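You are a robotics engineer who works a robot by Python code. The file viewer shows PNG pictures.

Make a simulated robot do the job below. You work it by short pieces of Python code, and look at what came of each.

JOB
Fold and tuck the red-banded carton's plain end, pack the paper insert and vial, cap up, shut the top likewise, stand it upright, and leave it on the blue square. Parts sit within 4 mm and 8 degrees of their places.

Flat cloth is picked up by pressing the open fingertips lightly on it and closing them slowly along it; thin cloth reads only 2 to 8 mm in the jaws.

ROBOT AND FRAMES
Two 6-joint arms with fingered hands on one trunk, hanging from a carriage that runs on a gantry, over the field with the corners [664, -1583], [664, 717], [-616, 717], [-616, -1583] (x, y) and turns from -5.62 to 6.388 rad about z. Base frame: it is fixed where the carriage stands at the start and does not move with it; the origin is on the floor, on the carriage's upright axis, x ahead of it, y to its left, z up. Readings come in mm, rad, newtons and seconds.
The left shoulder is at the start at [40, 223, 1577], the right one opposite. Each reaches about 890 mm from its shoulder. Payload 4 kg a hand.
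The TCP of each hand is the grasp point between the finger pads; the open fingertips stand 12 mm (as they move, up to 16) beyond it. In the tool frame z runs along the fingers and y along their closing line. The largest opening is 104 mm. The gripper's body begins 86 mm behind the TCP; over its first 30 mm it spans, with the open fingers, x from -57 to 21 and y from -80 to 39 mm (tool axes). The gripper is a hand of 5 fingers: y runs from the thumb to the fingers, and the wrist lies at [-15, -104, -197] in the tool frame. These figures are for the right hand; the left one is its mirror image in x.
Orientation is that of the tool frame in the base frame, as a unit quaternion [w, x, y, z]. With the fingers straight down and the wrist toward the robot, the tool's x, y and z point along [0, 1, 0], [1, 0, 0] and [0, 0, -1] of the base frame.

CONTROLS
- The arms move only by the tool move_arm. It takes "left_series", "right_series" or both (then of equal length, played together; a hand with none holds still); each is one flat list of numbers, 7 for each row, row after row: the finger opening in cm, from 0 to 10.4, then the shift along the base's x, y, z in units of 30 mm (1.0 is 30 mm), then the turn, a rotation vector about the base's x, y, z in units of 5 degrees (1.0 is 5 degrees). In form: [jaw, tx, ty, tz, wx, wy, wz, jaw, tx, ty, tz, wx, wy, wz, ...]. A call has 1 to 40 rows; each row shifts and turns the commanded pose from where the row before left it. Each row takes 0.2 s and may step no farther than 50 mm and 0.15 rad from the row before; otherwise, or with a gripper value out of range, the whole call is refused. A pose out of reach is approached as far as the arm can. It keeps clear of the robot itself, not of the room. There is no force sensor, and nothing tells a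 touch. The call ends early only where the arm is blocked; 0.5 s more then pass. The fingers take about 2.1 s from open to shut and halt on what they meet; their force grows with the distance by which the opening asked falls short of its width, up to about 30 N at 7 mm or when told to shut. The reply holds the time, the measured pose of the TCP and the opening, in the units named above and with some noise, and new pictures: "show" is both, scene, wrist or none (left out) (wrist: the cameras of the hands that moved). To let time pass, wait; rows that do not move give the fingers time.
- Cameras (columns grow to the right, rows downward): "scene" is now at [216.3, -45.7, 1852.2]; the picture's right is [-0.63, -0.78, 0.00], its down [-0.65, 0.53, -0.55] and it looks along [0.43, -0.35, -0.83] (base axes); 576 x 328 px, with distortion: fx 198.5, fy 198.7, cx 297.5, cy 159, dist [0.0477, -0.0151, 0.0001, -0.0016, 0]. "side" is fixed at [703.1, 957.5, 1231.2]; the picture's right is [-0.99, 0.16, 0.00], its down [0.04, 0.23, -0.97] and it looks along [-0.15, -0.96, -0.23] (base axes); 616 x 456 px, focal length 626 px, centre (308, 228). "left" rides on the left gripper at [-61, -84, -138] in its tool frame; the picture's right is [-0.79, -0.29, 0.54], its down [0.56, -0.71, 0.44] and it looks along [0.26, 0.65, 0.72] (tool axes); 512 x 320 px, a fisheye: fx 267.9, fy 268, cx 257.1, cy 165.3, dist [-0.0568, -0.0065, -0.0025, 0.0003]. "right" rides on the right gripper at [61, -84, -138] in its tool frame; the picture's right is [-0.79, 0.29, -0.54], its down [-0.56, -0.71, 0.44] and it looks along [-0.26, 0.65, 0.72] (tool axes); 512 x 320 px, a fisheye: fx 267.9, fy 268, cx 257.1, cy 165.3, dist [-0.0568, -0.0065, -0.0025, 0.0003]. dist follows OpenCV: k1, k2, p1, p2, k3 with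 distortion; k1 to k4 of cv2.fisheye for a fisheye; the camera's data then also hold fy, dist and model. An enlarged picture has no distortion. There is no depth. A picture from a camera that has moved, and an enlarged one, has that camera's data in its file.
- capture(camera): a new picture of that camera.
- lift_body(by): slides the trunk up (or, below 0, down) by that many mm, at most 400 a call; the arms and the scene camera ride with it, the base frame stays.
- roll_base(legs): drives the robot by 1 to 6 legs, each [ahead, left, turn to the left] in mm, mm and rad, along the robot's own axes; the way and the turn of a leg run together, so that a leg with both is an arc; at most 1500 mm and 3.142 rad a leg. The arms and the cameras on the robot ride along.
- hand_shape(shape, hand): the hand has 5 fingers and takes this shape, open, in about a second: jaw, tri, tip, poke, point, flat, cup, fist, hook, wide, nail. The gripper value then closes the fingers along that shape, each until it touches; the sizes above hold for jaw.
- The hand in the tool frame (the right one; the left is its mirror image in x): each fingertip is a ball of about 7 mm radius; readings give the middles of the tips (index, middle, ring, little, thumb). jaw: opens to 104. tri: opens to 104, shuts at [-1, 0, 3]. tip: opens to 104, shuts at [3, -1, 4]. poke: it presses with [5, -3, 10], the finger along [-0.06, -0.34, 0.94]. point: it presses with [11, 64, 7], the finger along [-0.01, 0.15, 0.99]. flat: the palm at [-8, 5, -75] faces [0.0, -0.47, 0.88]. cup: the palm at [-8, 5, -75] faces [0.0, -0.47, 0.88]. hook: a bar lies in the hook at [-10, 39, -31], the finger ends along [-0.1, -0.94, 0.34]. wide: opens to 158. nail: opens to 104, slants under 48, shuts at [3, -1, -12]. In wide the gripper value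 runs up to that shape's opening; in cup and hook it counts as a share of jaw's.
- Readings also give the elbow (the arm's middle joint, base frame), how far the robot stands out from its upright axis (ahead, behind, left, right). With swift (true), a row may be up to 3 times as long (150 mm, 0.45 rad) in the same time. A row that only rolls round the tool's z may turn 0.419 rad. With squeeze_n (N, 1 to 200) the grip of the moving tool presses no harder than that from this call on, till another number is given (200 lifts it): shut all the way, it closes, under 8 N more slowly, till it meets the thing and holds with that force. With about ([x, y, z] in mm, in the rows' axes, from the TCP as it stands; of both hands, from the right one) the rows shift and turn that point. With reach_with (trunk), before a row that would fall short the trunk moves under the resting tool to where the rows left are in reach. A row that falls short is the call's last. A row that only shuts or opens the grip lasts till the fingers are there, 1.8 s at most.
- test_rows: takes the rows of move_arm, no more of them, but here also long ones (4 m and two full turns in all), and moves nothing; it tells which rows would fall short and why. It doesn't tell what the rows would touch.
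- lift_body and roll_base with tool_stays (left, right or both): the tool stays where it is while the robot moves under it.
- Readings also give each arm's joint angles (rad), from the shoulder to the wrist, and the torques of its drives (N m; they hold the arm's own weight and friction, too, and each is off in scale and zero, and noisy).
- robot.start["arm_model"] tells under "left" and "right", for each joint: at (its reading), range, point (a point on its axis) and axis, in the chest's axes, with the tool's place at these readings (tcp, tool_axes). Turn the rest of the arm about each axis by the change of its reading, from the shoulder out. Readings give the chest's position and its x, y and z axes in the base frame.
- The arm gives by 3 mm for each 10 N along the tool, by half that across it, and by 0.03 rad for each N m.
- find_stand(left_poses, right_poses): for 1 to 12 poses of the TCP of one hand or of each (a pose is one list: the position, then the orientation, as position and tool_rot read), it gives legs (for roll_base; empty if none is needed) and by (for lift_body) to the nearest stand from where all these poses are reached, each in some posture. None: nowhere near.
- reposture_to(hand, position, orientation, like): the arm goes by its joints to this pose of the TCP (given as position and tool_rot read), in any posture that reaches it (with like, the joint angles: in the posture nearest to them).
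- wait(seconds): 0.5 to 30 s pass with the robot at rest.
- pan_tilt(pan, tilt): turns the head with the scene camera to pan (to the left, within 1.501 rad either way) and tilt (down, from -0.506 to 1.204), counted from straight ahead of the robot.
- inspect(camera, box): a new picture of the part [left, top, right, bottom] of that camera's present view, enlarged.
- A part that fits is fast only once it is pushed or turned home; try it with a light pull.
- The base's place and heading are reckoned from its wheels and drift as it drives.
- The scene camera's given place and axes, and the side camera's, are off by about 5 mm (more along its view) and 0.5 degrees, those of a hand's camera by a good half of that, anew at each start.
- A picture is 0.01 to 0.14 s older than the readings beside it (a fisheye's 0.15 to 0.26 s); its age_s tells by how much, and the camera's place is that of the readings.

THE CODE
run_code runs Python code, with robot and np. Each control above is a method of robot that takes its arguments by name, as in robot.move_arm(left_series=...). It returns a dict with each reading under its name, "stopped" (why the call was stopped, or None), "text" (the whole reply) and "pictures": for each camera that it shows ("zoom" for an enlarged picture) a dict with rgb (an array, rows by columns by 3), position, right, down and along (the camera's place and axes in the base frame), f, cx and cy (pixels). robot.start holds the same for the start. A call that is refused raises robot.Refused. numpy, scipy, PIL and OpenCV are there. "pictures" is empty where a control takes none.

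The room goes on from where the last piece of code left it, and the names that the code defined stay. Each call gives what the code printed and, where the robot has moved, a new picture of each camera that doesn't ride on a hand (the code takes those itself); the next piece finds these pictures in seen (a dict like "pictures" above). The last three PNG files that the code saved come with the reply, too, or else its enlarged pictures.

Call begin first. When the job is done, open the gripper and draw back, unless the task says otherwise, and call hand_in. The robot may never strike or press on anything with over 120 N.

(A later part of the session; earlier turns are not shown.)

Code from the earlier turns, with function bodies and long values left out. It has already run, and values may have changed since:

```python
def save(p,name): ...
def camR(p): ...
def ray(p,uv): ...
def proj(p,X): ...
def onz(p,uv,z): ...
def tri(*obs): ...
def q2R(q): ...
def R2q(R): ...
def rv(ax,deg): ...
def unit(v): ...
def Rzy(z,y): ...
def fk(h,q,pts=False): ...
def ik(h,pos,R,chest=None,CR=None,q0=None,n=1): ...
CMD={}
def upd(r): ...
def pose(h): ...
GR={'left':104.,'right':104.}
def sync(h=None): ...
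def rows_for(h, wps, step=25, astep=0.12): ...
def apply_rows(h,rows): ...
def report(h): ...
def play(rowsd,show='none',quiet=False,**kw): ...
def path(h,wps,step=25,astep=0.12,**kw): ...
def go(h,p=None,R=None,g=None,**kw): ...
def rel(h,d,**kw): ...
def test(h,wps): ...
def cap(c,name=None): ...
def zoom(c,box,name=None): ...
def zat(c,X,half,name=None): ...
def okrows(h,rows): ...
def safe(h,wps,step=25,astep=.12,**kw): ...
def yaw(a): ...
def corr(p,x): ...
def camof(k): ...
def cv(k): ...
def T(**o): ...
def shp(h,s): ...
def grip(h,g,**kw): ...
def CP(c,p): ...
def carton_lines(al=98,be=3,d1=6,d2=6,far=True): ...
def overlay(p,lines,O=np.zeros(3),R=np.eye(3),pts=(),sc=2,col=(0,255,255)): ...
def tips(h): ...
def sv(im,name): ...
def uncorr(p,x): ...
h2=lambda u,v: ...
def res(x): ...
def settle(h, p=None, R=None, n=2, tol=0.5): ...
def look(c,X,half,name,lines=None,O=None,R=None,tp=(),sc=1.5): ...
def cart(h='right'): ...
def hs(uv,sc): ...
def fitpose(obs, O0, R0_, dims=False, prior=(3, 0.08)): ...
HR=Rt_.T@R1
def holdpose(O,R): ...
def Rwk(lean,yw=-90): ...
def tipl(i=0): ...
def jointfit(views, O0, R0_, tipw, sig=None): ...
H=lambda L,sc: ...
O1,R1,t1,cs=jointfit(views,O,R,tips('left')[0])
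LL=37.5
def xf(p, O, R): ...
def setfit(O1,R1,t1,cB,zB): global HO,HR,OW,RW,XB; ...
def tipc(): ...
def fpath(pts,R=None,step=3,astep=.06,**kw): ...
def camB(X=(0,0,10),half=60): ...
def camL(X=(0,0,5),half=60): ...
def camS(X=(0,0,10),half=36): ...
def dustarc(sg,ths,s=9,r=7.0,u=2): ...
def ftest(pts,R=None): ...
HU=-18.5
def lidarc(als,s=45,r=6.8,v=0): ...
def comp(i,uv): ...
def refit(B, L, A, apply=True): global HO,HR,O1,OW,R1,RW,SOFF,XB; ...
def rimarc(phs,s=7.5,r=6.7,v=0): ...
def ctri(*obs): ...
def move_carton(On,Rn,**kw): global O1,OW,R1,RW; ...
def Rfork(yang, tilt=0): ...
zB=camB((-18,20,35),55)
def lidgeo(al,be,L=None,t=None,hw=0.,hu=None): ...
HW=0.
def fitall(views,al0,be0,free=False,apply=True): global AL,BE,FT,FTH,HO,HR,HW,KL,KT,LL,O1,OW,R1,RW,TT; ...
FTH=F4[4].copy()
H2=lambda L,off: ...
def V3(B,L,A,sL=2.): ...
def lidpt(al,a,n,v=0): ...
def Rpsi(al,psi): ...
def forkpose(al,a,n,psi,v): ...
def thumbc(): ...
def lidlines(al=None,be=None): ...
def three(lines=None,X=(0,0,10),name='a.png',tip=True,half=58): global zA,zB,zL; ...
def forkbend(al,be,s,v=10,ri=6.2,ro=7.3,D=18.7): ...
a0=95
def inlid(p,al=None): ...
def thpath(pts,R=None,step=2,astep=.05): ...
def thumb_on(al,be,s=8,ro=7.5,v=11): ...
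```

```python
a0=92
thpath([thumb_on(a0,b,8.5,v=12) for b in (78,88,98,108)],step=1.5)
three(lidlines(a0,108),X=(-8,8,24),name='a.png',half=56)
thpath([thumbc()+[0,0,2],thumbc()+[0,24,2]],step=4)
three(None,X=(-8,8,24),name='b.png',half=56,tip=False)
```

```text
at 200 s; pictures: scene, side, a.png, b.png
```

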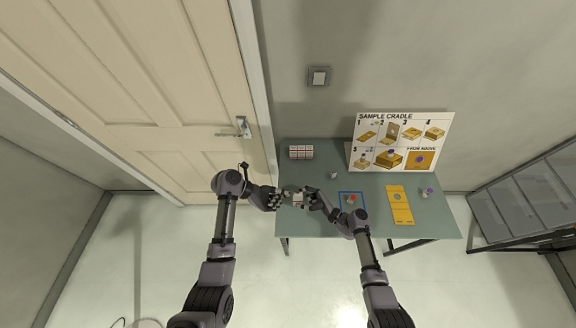

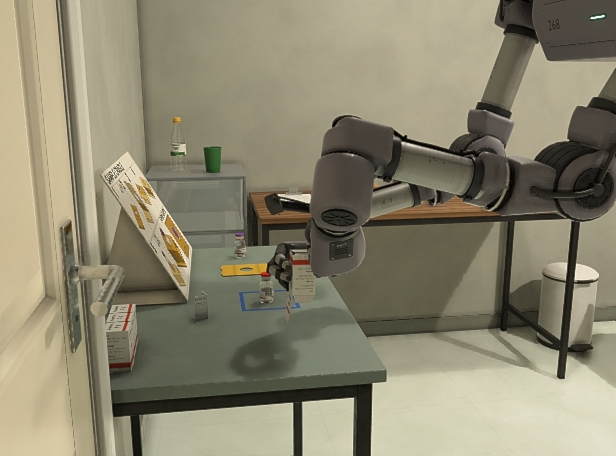

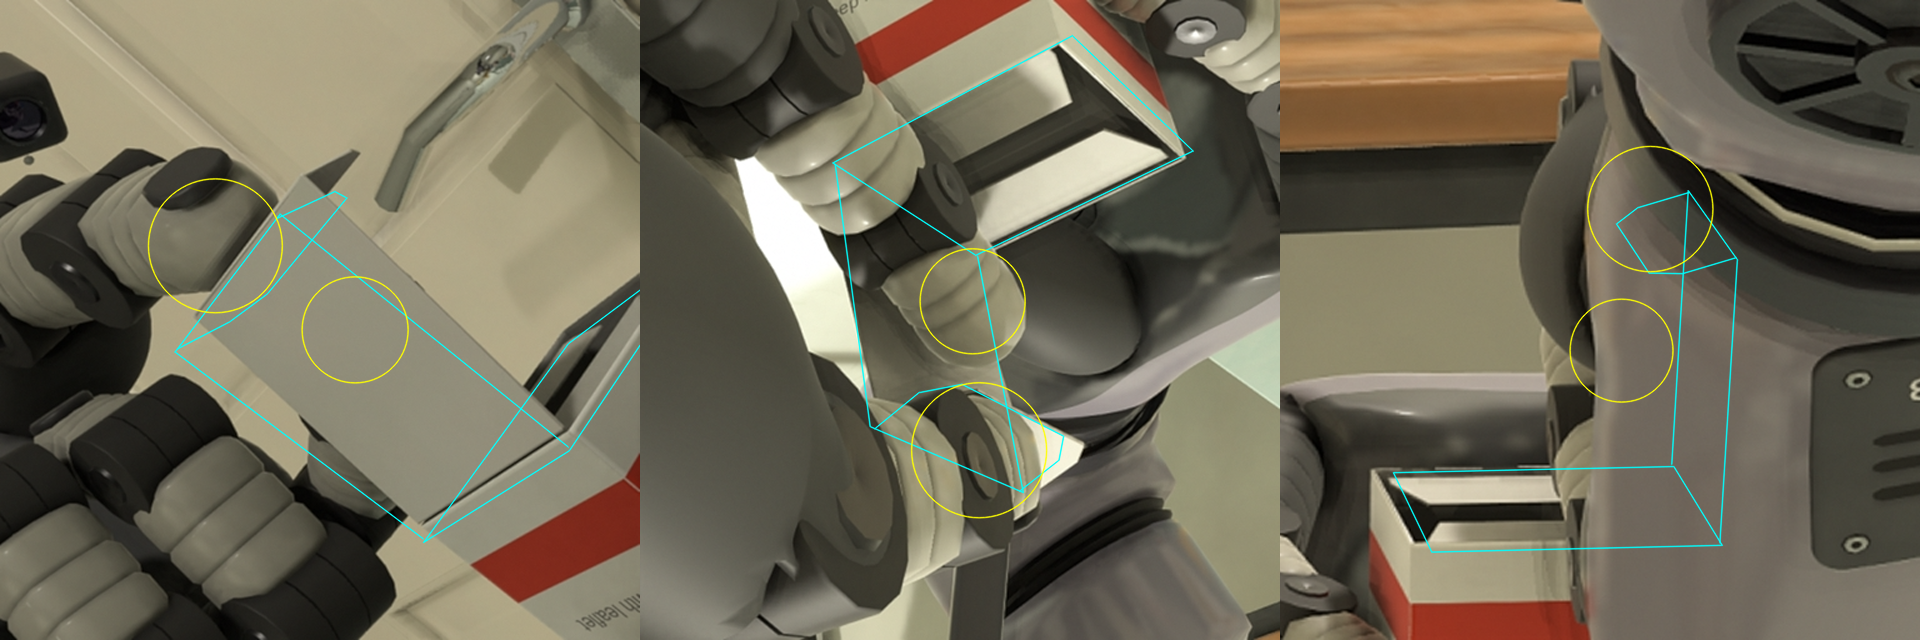

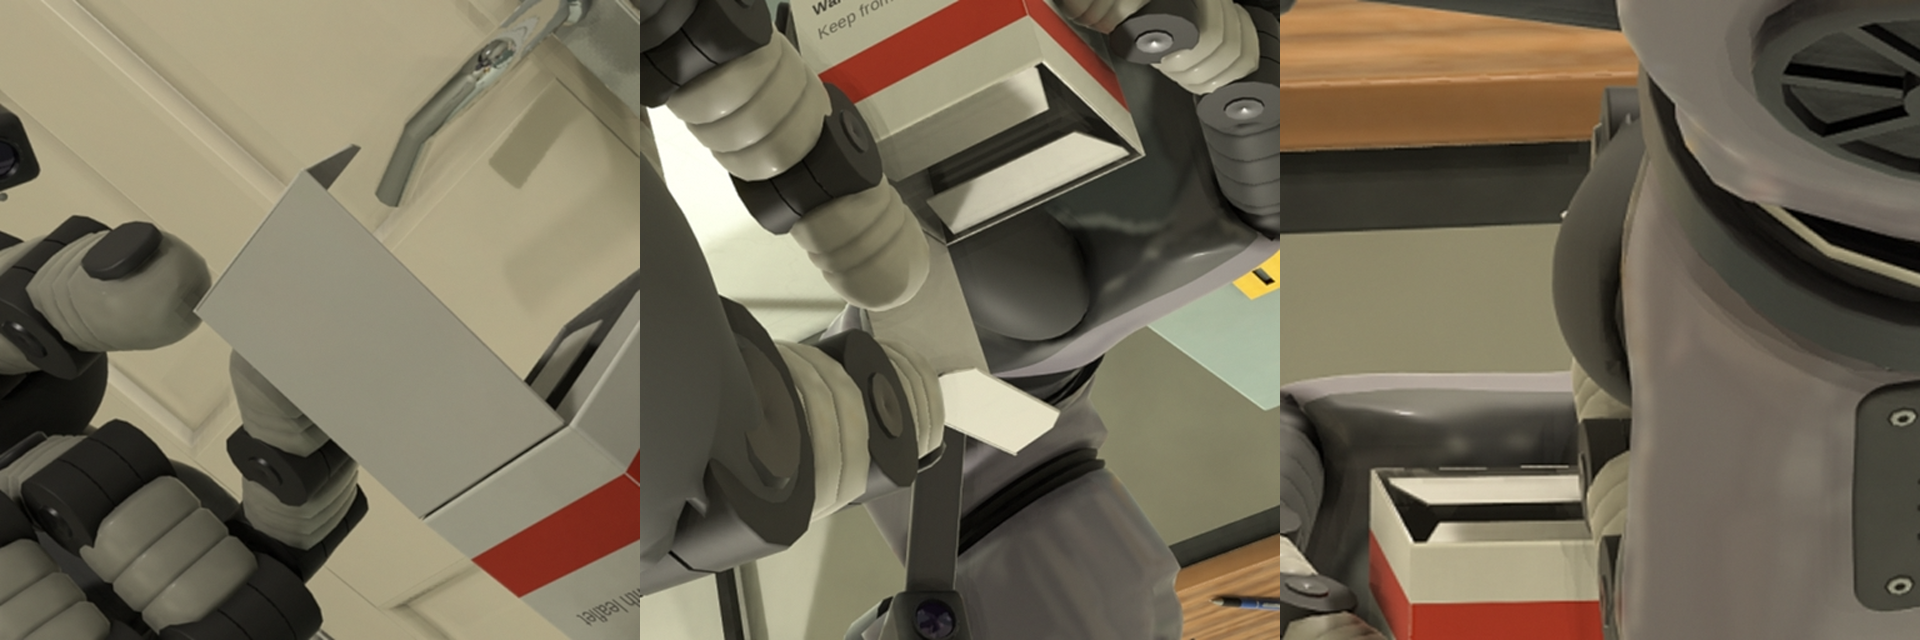

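```python
print(HR@HR.T, RW@RW.T, R1@R1.T, camR(zB)@camR(zB).T)
fitall(V3([(('c',-1),(304,169)),(('c',1),(194,311)),(('t',-1),(359,145)),((-1,-1,0),(571,429)),((-1,1,0),(425,520)),('thumb',(153,291))],
 [((1,-1,0),(1144,155)),((1,1,0),(1043,62)),((-1,-1,0),(949,243)),(('c',-1),(1017,455)),(('t',-1),(1061,411)),(('t',1),(975,368)),('tip',(876,257))],
 [((1,-1,0),(1371,470)),((1,1,0),(1413,544))]),84,90)
three(lidlines(),X=(-8,8,24),name='a.png',half=56)
```

```text
[[ 0.99 -0.   -0.01]
 [-0.    1.   -0.01]
 [-0.01 -0.01  1.01]] [[ 1.  0. -0.]
 [ 0.  1. -0.]
 [-0. -0.  1.]] [[ 1.    0.    0.  ]
 [ 0.    0.99 -0.  ]
 [ 0.   -0.    1.  ]] [[ 0.99 -0.01 -0.  ]
 [-0.01  1.01  0.01]
 [-0.    0.01  1.  ]]
O [0.86 0.12 0.86] rot [ 0.27 -0.63  0.56] tip [-5.81 34.65 25.84] (was [-6.34 35.58 26.19] ) thumb [-8.93 35.24 44.55]
al,be 86.1 95.6 geo [37.8  10.84  0.3  18.74 13.16] C [-15.93   0.    38.01] T [-5.24  0.   36.22] r 38.3
res [ 0.1 -0.5  0.3 -0.4  0.2  0.9  0.3 -1.2 -1.   1.5  0.  -0.1  1.  -0.6  0.6  0.  -1.2  0.5 -0.1 -1.4 -1.5  0.1  1.1  1.3 -0.1 -0.   0.4 -1.3 -0.3
  1.3]
at 200 s; pictures: scene, side, a.png
```

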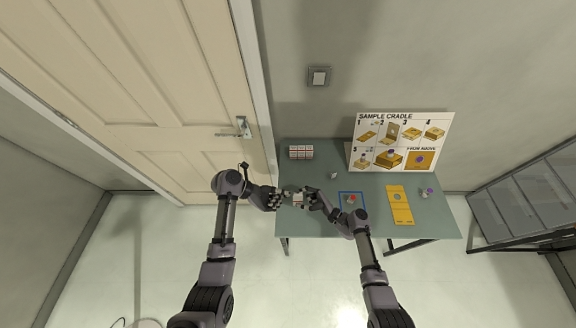

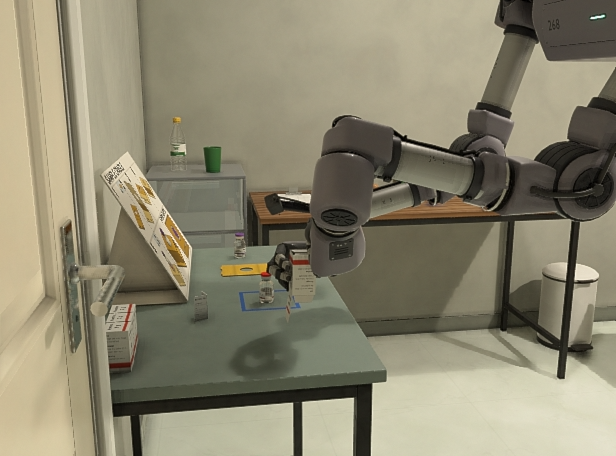

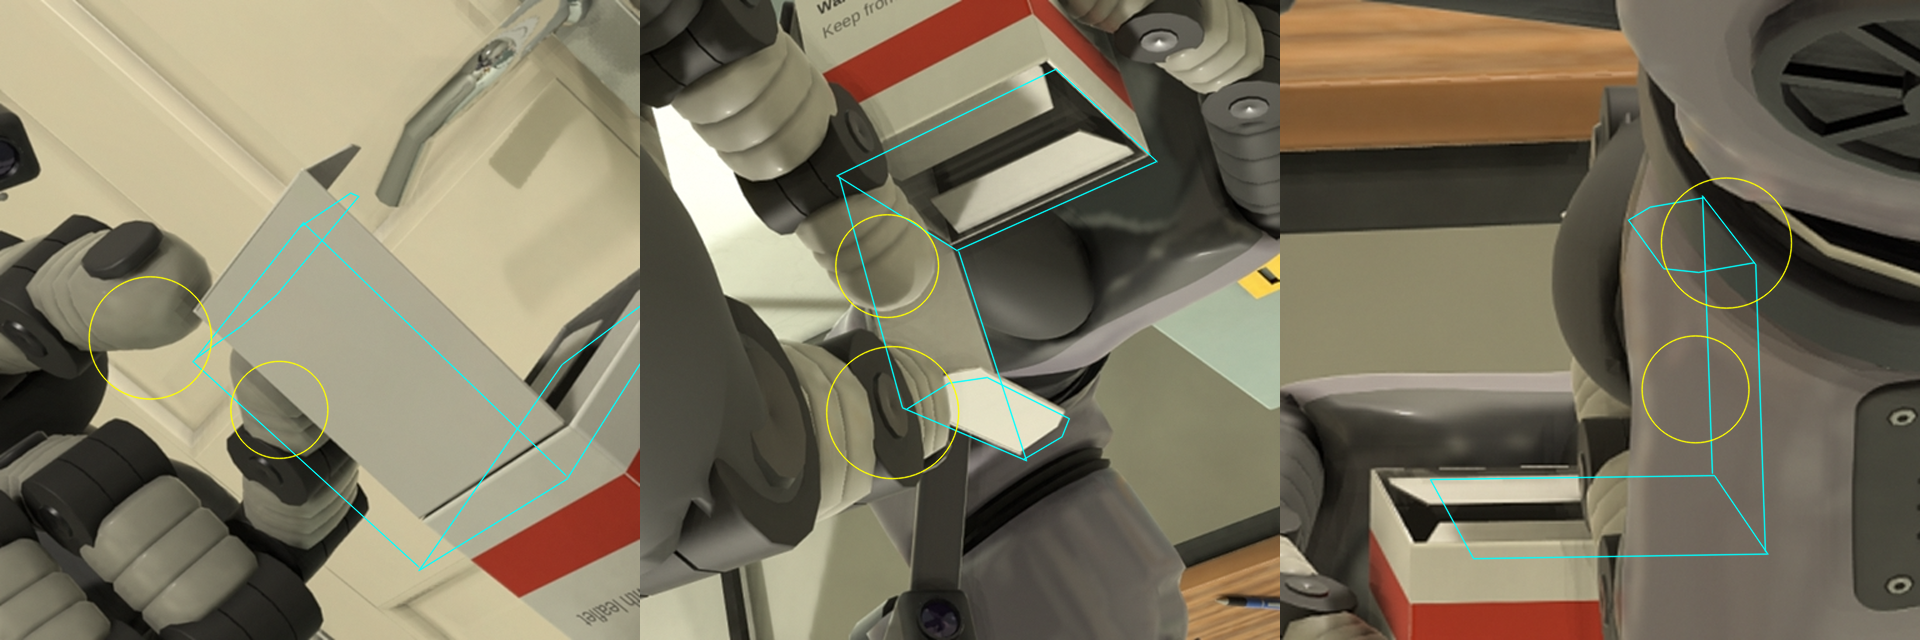

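```python
def orth(M):
    U,_,Vt=np.linalg.svd(M); return U@Vt
def camR(p): return orth(np.array([p['right'],p['down'],p['along']],float))
HR=orth(HR); R1=orth(R1); RW=orth(RW)
three(None,X=(-8,8,24),name='a.png',half=56,tip=False)
fitall(V3([(('c',-1),(304,169)),(('c',1),(194,311)),(('t',-1),(359,145)),((-1,-1,0),(571,429)),((-1,1,0),(425,520)),('thumb',(153,291))],
 [((1,-1,0),(1149,155)),((1,1,0),(1048,61)),((-1,-1,0),(954,243)),(('c',-1),(1022,454)),(('t',-1),(1066,410)),(('t',1),(980,367)),('tip',(881,257))],
 [((1,-1,0),(1371,470)),((1,1,0),(1413,544))]),84,90,apply=False)
```

```text
O [-0.05  0.24 -0.08] rot [-0.15 -0.09  0.23] tip [-5.89 33.96 25.73] (was [-5.81 34.65 25.84] ) thumb [-9.08 34.58 44.28]
al,be 85.7 95.2 geo [37.79 10.85  0.28 18.75 13.16] C [-15.65   0.    37.96] T [-4.96  0.   36.16] r 38.3
res [-0.2 -0.1  0.2 -1.3 -0.3  1.2  0.7 -0.8 -0.5  1.  -0.  -0.1  1.1 -0.6  0.1  0.2 -1.4  0.3  0.2 -1.1 -1.2  0.2  1.   0.9 -0.1 -0.  -0.2 -1.6  0.2
  1.5]
at 201 s; pictures: scene, side, a.png
```

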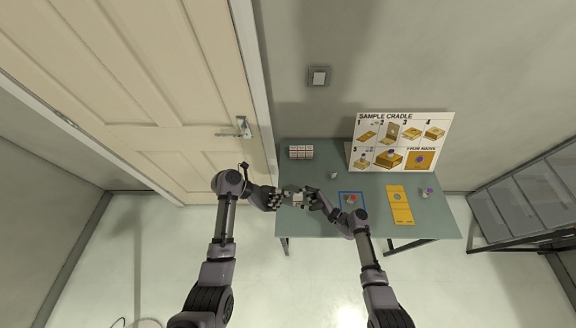

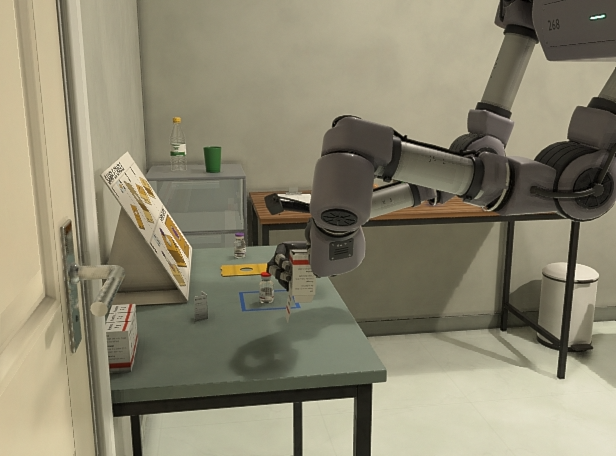

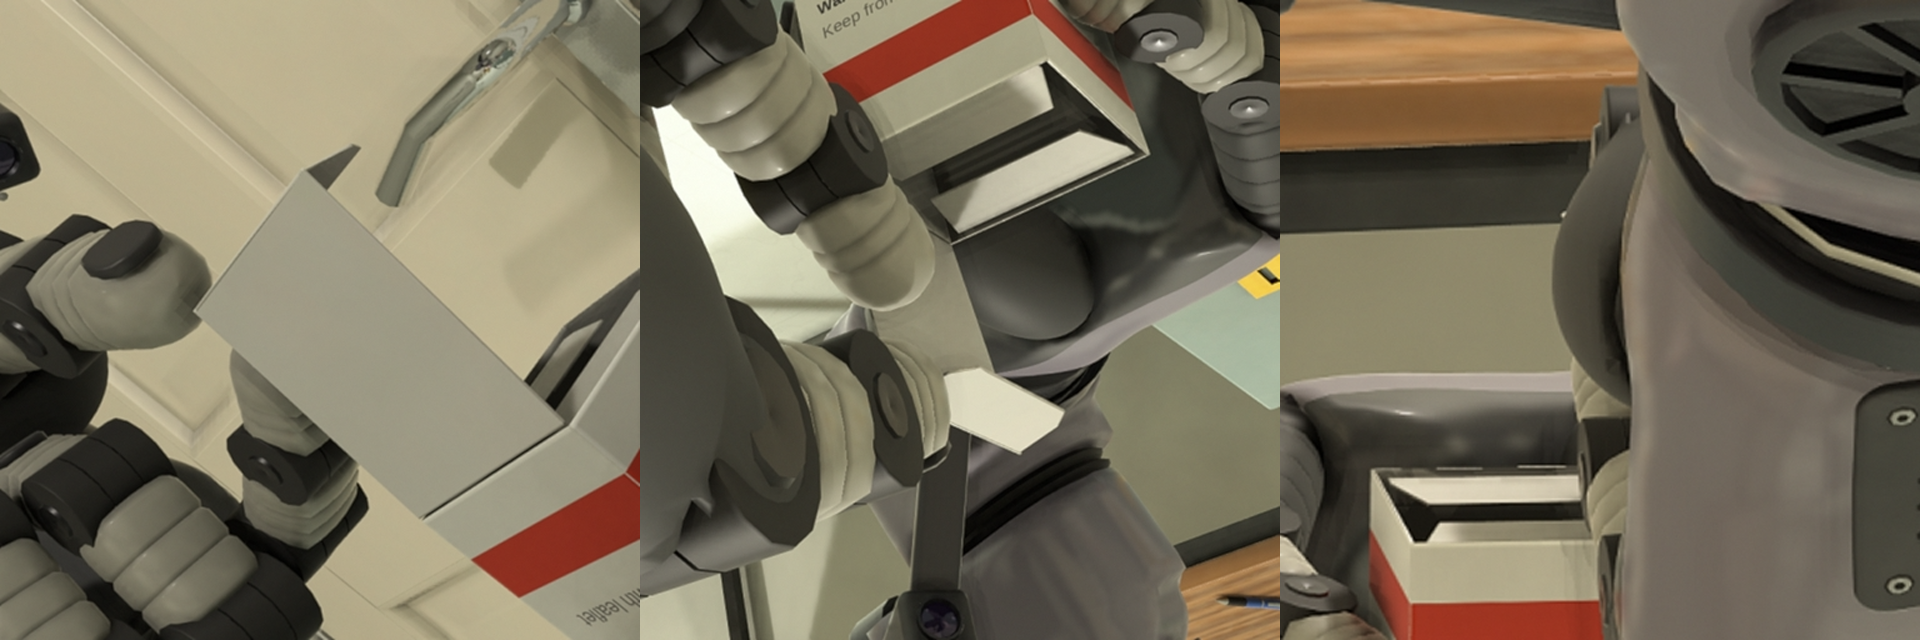

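```python
a0=86
thpath([thumb_on(a0,80,9.5,v=34),thumb_on(a0,80,9.5,v=9)],step=4)
thpath([thumb_on(a0,b,9.5,v=9) for b in (90,100,112)],step=1.2)
three(lidlines(a0,110),X=(-8,8,24),name='a.png',half=56)
thpath([thumbc()+[0,0,3],thumbc()+[0,26,3]],step=4)
three(None,X=(-8,8,24),name='b.png',half=56,tip=False)
```

```text
at 208 s; pictures: scene, side, a.png, b.png
```

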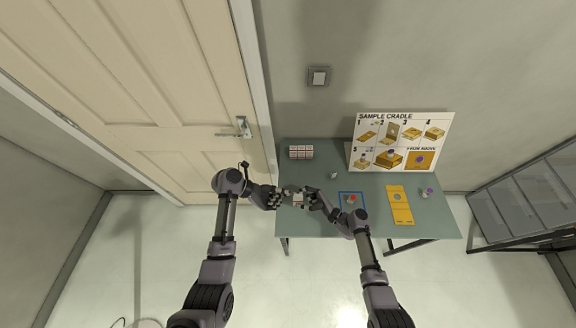

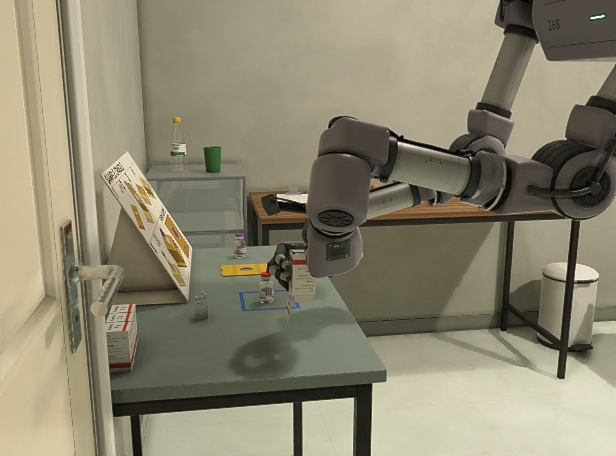

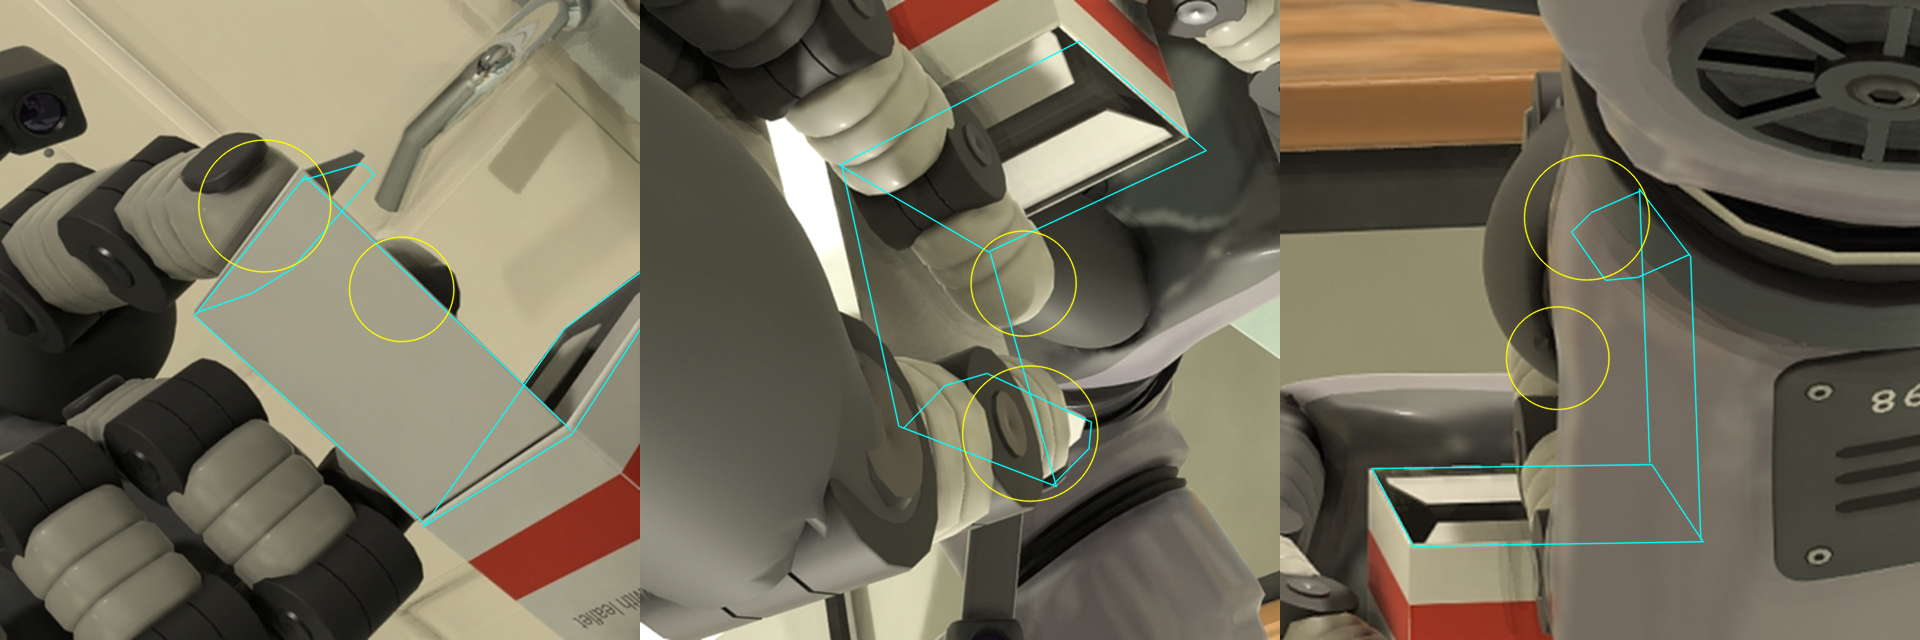

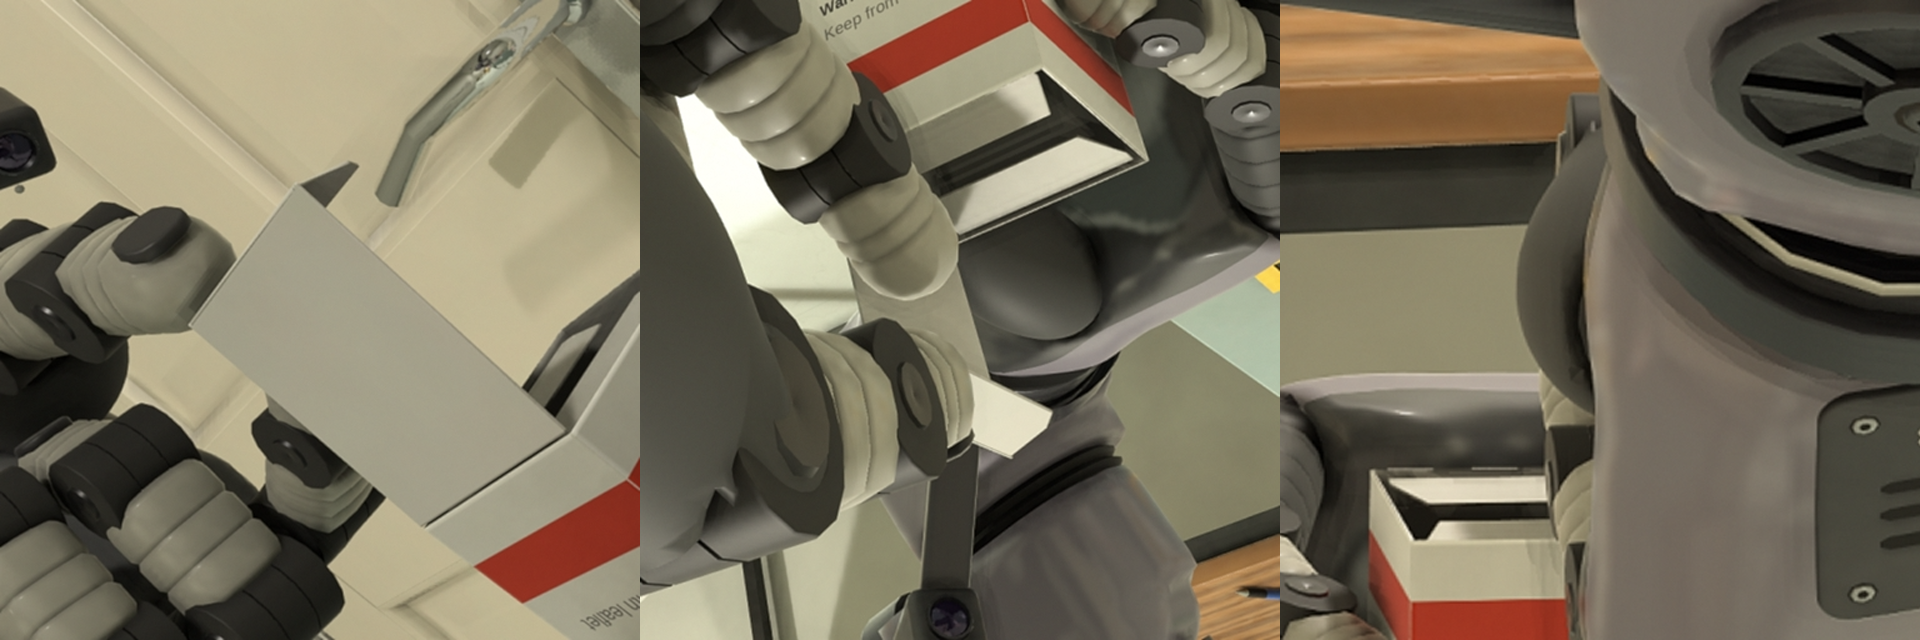

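```python
fitall(V3([(('c',-1),(298,185)),(('c',1),(190,323)),(('t',-1),(354,161)),((-1,-1,0),(572,436)),((-1,1,0),(428,527)),('thumb',(178,274))],
 [((1,-1,0),(1148,160)),((1,1,0),(1045,69)),(('c',-1),(1011,458)),(('t',-1),(1052,409)),('tip',(905,245))],
 [((1,-1,0),(1370,470)),((1,1,0),(1413,543))]),86,100)
print(thumbc(),inlid(thumbc()))
```

```text
O [-0.12  0.66  0.07] rot [-0.11 -1.82 -0.09] tip [-0.31 33.89 25.2 ] (was [-0.92 34.41 24.86] ) thumb [-3.24 34.66 44.04]
al,be 85.8 98.5 geo [37.79 10.84  0.29 18.75 13.13] C [-15.74   0.    37.98] T [-5.16  0.   35.6 ] r 37.7
res [-0.5 -0.4 -0.1 -0.8  0.7  1.2  0.8  0.1 -1.1 -0.2  0.2 -0.2  0.7 -0.1 -0.5  0.   0.3 -2.3 -0.2  2.3 -0.2  0.   0.7 -1.8 -0.7  1.8]
[-3.24 34.66 44.04] [ 6.95 12.02 34.66]
at 208 s; pictures: none, as the robot has not moved
```

```python
thpath([(-15,70,75)],step=10)
shp('left','poke'); GR['left']=104.; grip('left',104); upd(robot.wait(seconds=.5)); FT=tipl(); print(FT)
Rw=Rwk(42)
fpath([(-30,60,75)],Rw,step=15,astep=.12); fpath([(-32,4,55),(-31,2,34)],step=8)
three(lidlines(),X=(-8,4,20),name='a.png',half=60)
```

```text
[-4.9  0.6  3. ]
left hand would fall short: row 9, 10, 11, 12, 13, 14, 15, 16, 17, 18, 19, 20, 21, 22, 23, 24, 25, 26 (row 9: joint 6 at its end (1 is at the shoulder); short by 2.0 mm and 0.07 rad; another posture of the arm reaches the last pose; with reach_with the robot looks for a place from which the rows are in reach)
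Traceback (most recent call last):
  File "code53", line 5, in <module>
    fpath([(-30,60,75)],Rw,step=15,astep=.12); fpath([(-32,4,55),(-31,2,34)],step=8)
    ~~~~~^^^^^^^^^^^^^^^^^^^^^^^^^^^^^^^^^^^^
  File "code30", line 18, in fpath
    return safe('left',[(OW+RW@np.array(p,float)-R@FT,R) for p in pts],step=step,astep=astep,quiet=True,**kw)
  File "code10", line 5, in safe
    if not t.startswith('every'): print(t); raise RuntimeError('unreachable')
                                            ^^^^^^^^^^^^^^^^^^^^^^^^^^^^^^^^^
RuntimeError: unreachable
at 212 s; pictures: scene, side
```

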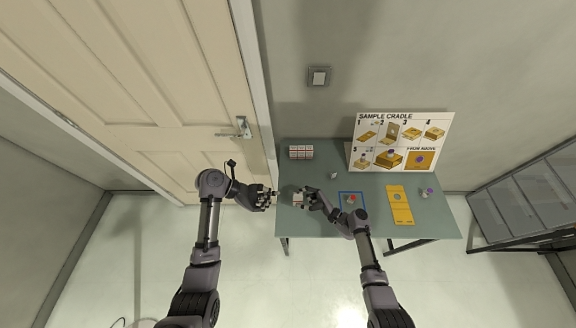

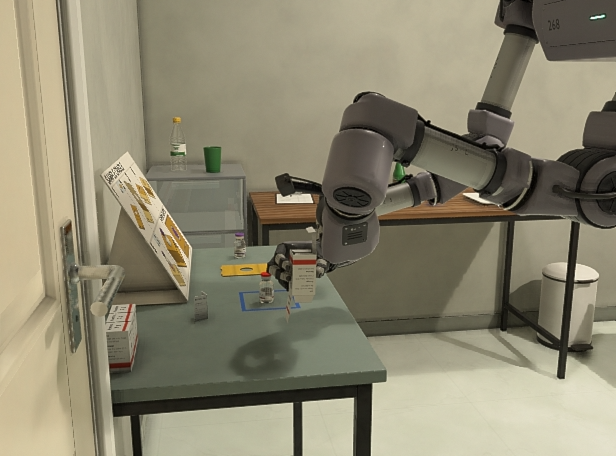

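```python
fpath([(-15,80,60)],Rfork(-10),step=15,astep=.13)
fpath([(-25,70,70)],Rw,step=15,astep=.13); fpath([(-32,4,55),(-31,2,36)],step=8)
three(lidlines(),X=(-8,4,20),name='a.png',half=60)
```

```text
at 222 s; pictures: scene, side, a.png
```

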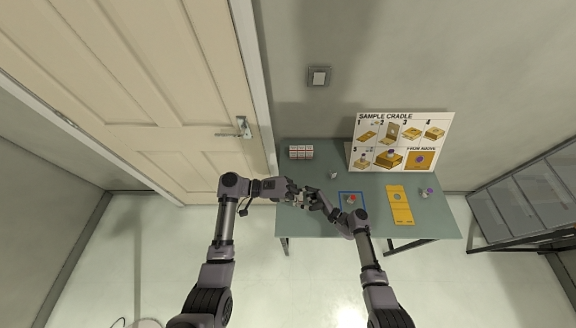

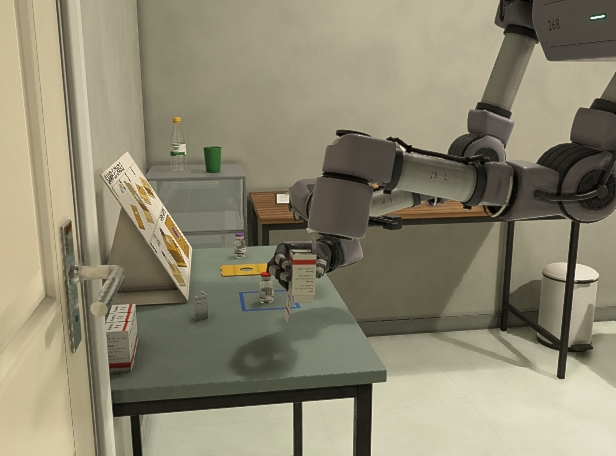

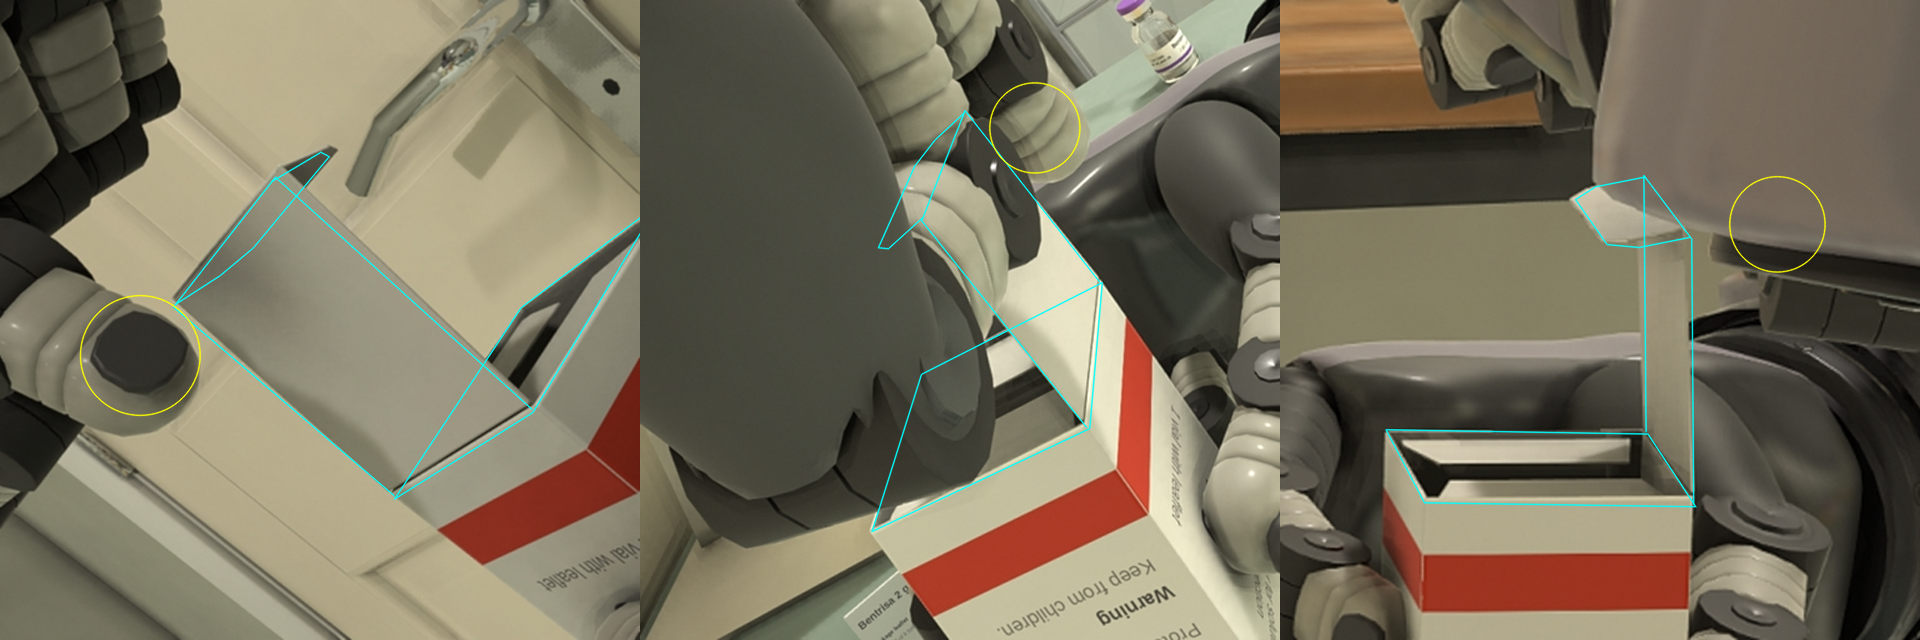

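```python
OW=OW+RW@np.array([1.7,0,.8])
fpath([lidpt(a,32.5,-6.8,1) for a in (86,75,62,50,40,32,25)],step=3)
three(None,X=(12,4,6),name='a.png',half=44,tip=False)
z=camS((14,0,5),18); sv(overlay(z,[],sc=2),'b.png')
```

```text
at 227 s; pictures: scene, side, a.png, b.png
```

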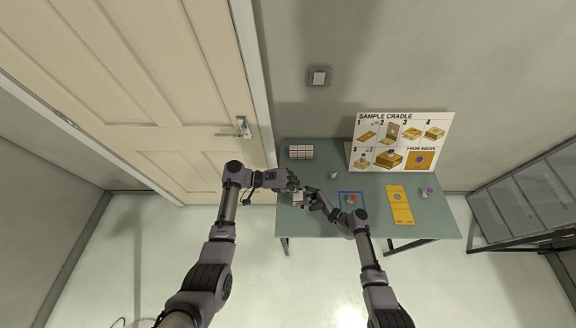

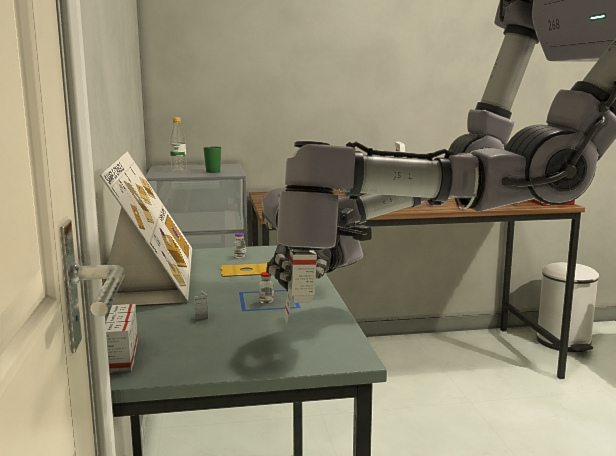

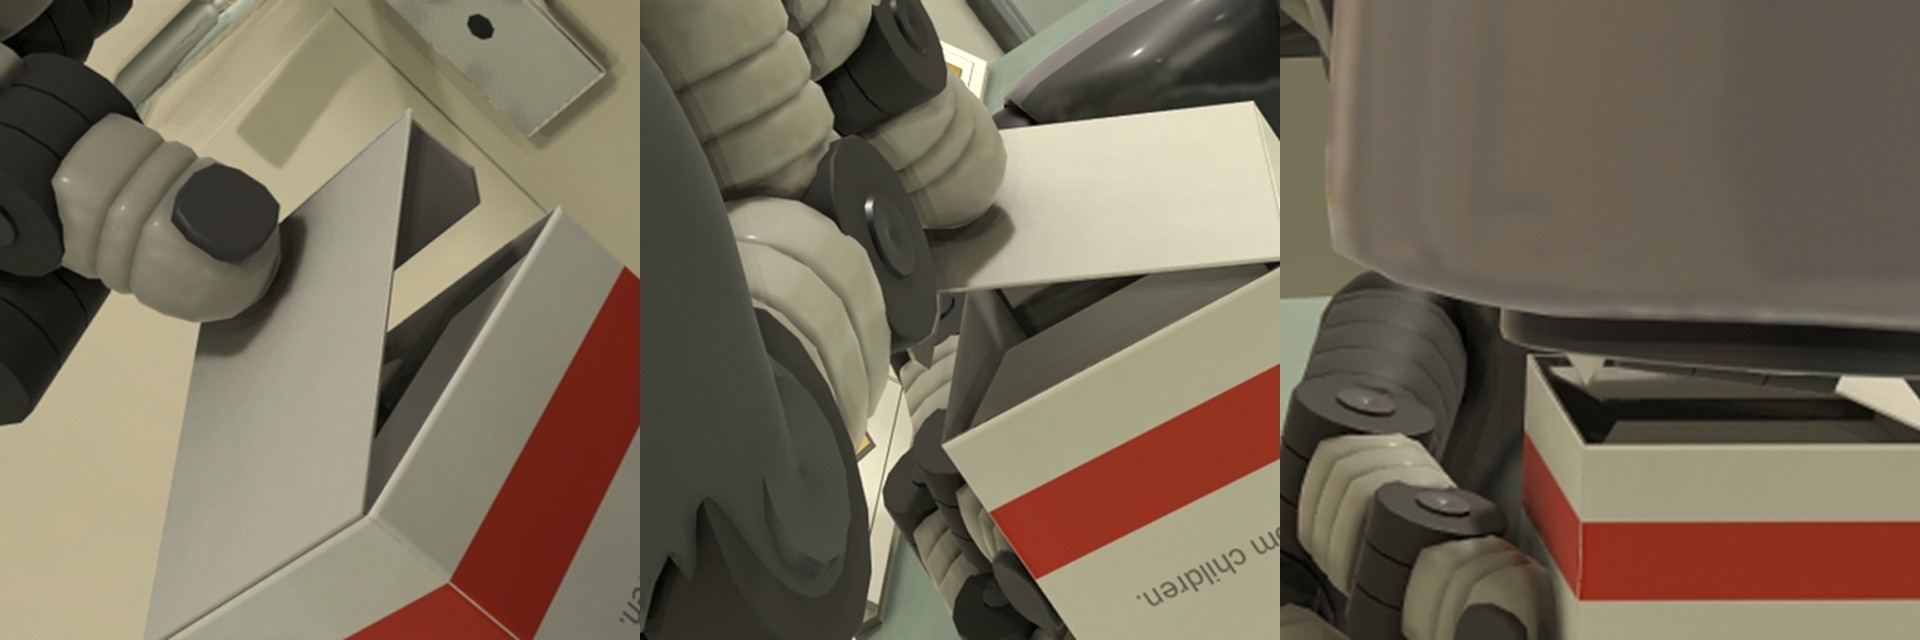

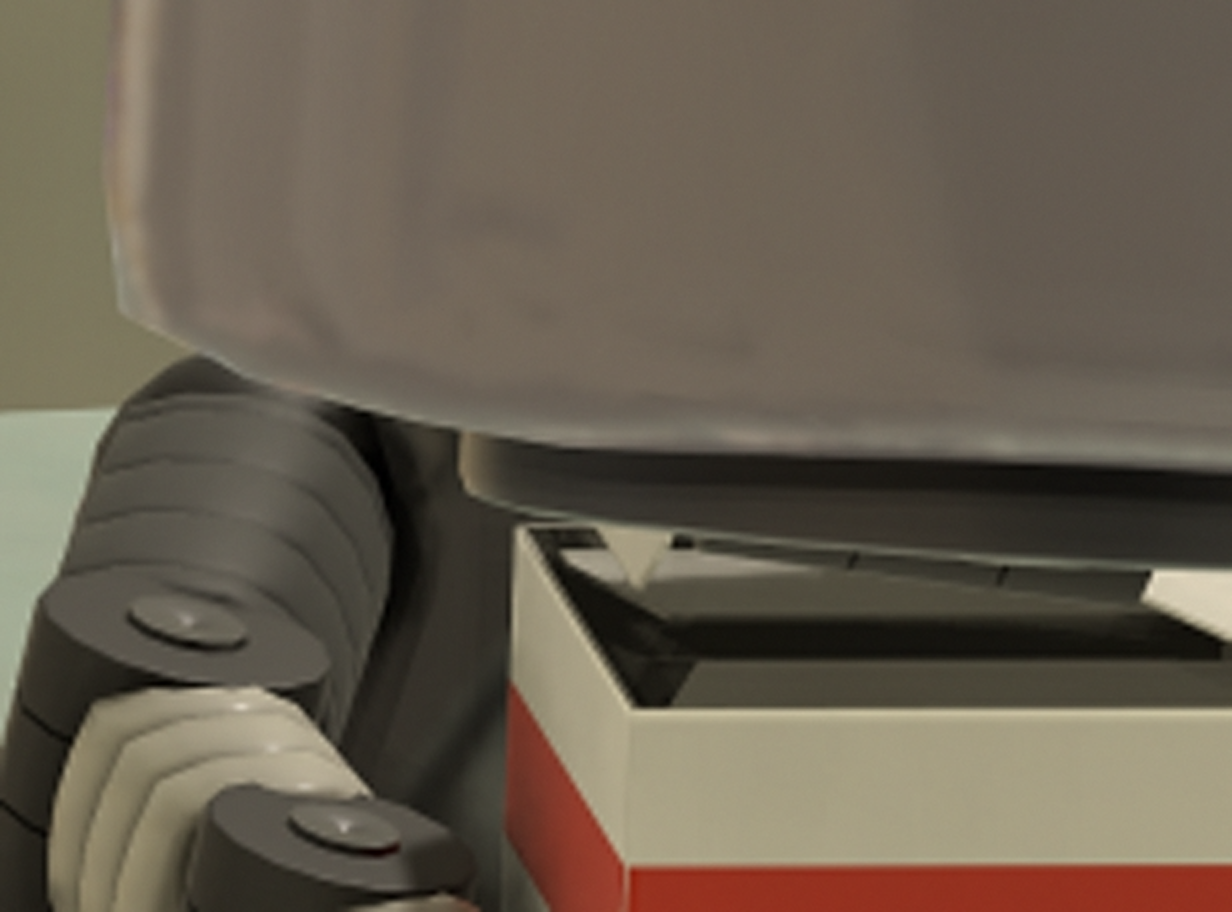

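```python
Rw=Rwk(30)
fpath([lidpt(28,32.5,-7,1)],step=3); fpath([lidpt(28,32.5,-7,1)],Rw); fpath([lidpt(25,32.5,-6.8,1),lidpt(21,32.5,-6.8,1)],step=1)
three(None,X=(12,4,4),name='a.png',half=44,tip=False)
z=camS((14,0,5),18); sv(overlay(z,[],sc=1.5),'b.png')
fpath([lidpt(17,32.5,-6.8,1)],step=.8); upd(robot.wait(seconds=.5))
z=camS((14,0,5),18); sv(overlay(z,[],sc=1.5),'c.png')
```

```text
at 232 s; pictures: scene, side, a.png, b.png, c.png
```

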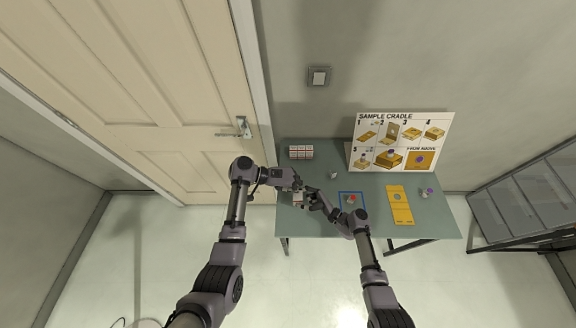

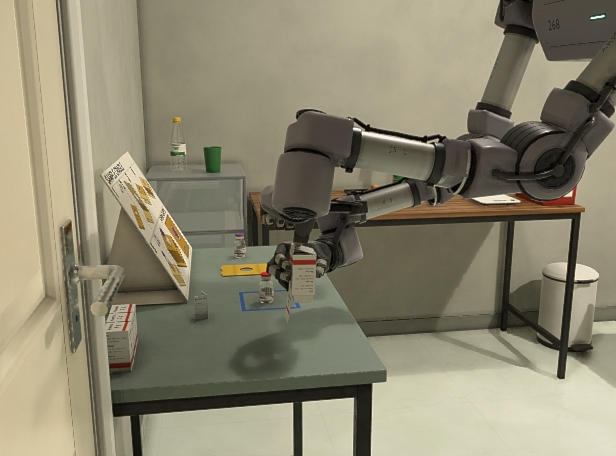

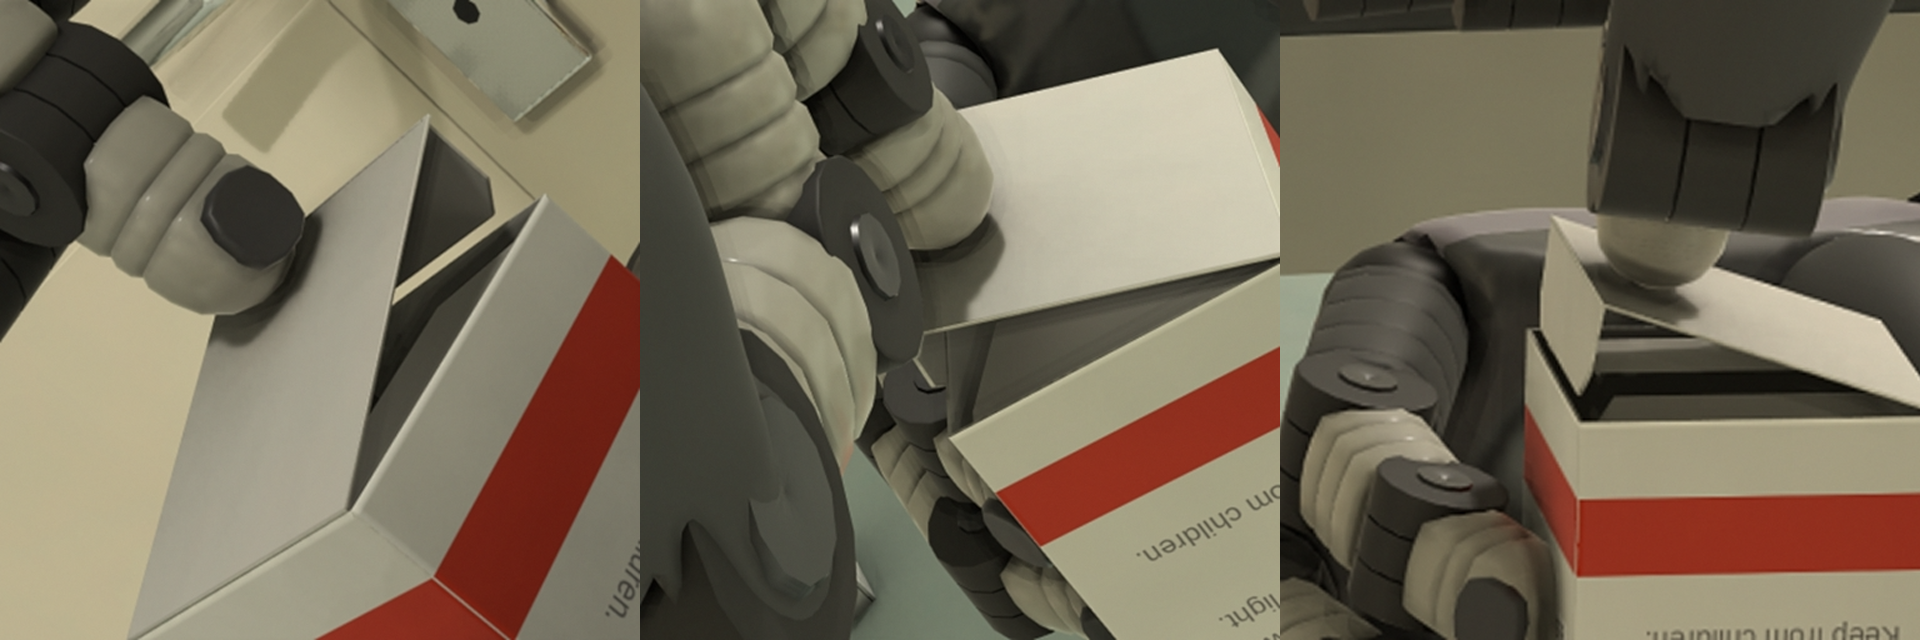

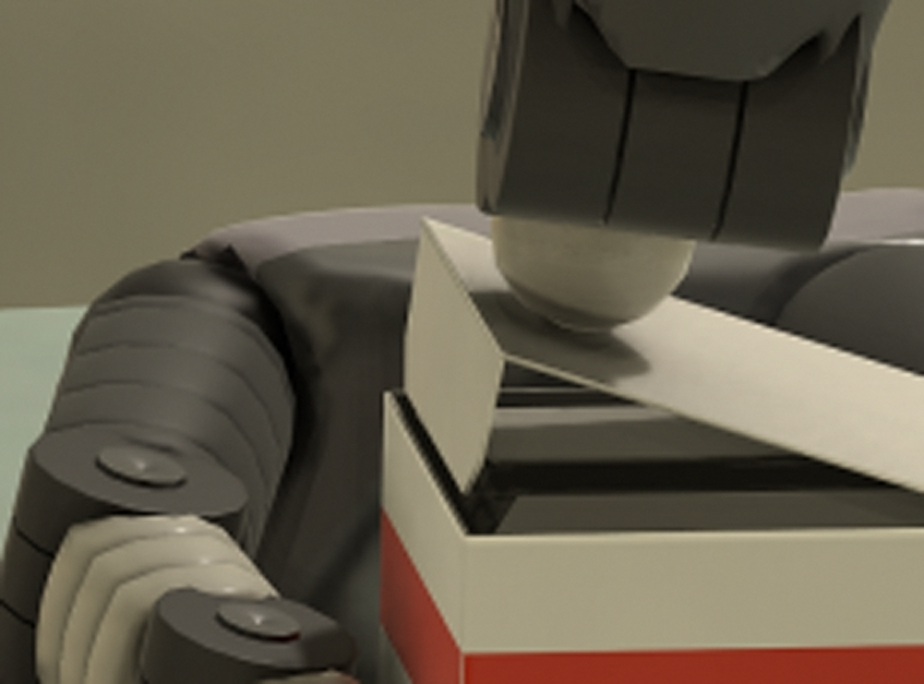

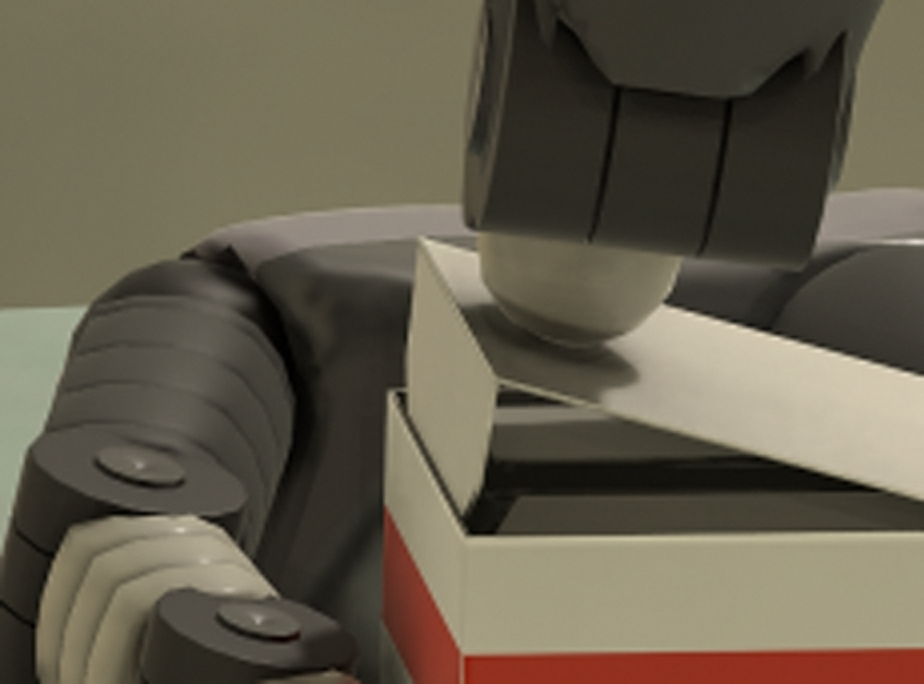

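```python
fpath([lidpt(11,32.5,-6.8,1)],step=.8); upd(robot.wait(seconds=.5))
z=camS((14,0,5),18); sv(overlay(z,[],sc=1.5),'a.png')
fpath([lidpt(5,32.5,-6.8,1)],step=.8); upd(robot.wait(seconds=.5))
z=camS((14,0,5),18); sv(overlay(z,[],sc=1.5),'b.png')
three(None,X=(8,4,0),name='c.png',half=48,tip=False)
```

```text
at 236 s; pictures: scene, side, a.png, b.png, c.png
```

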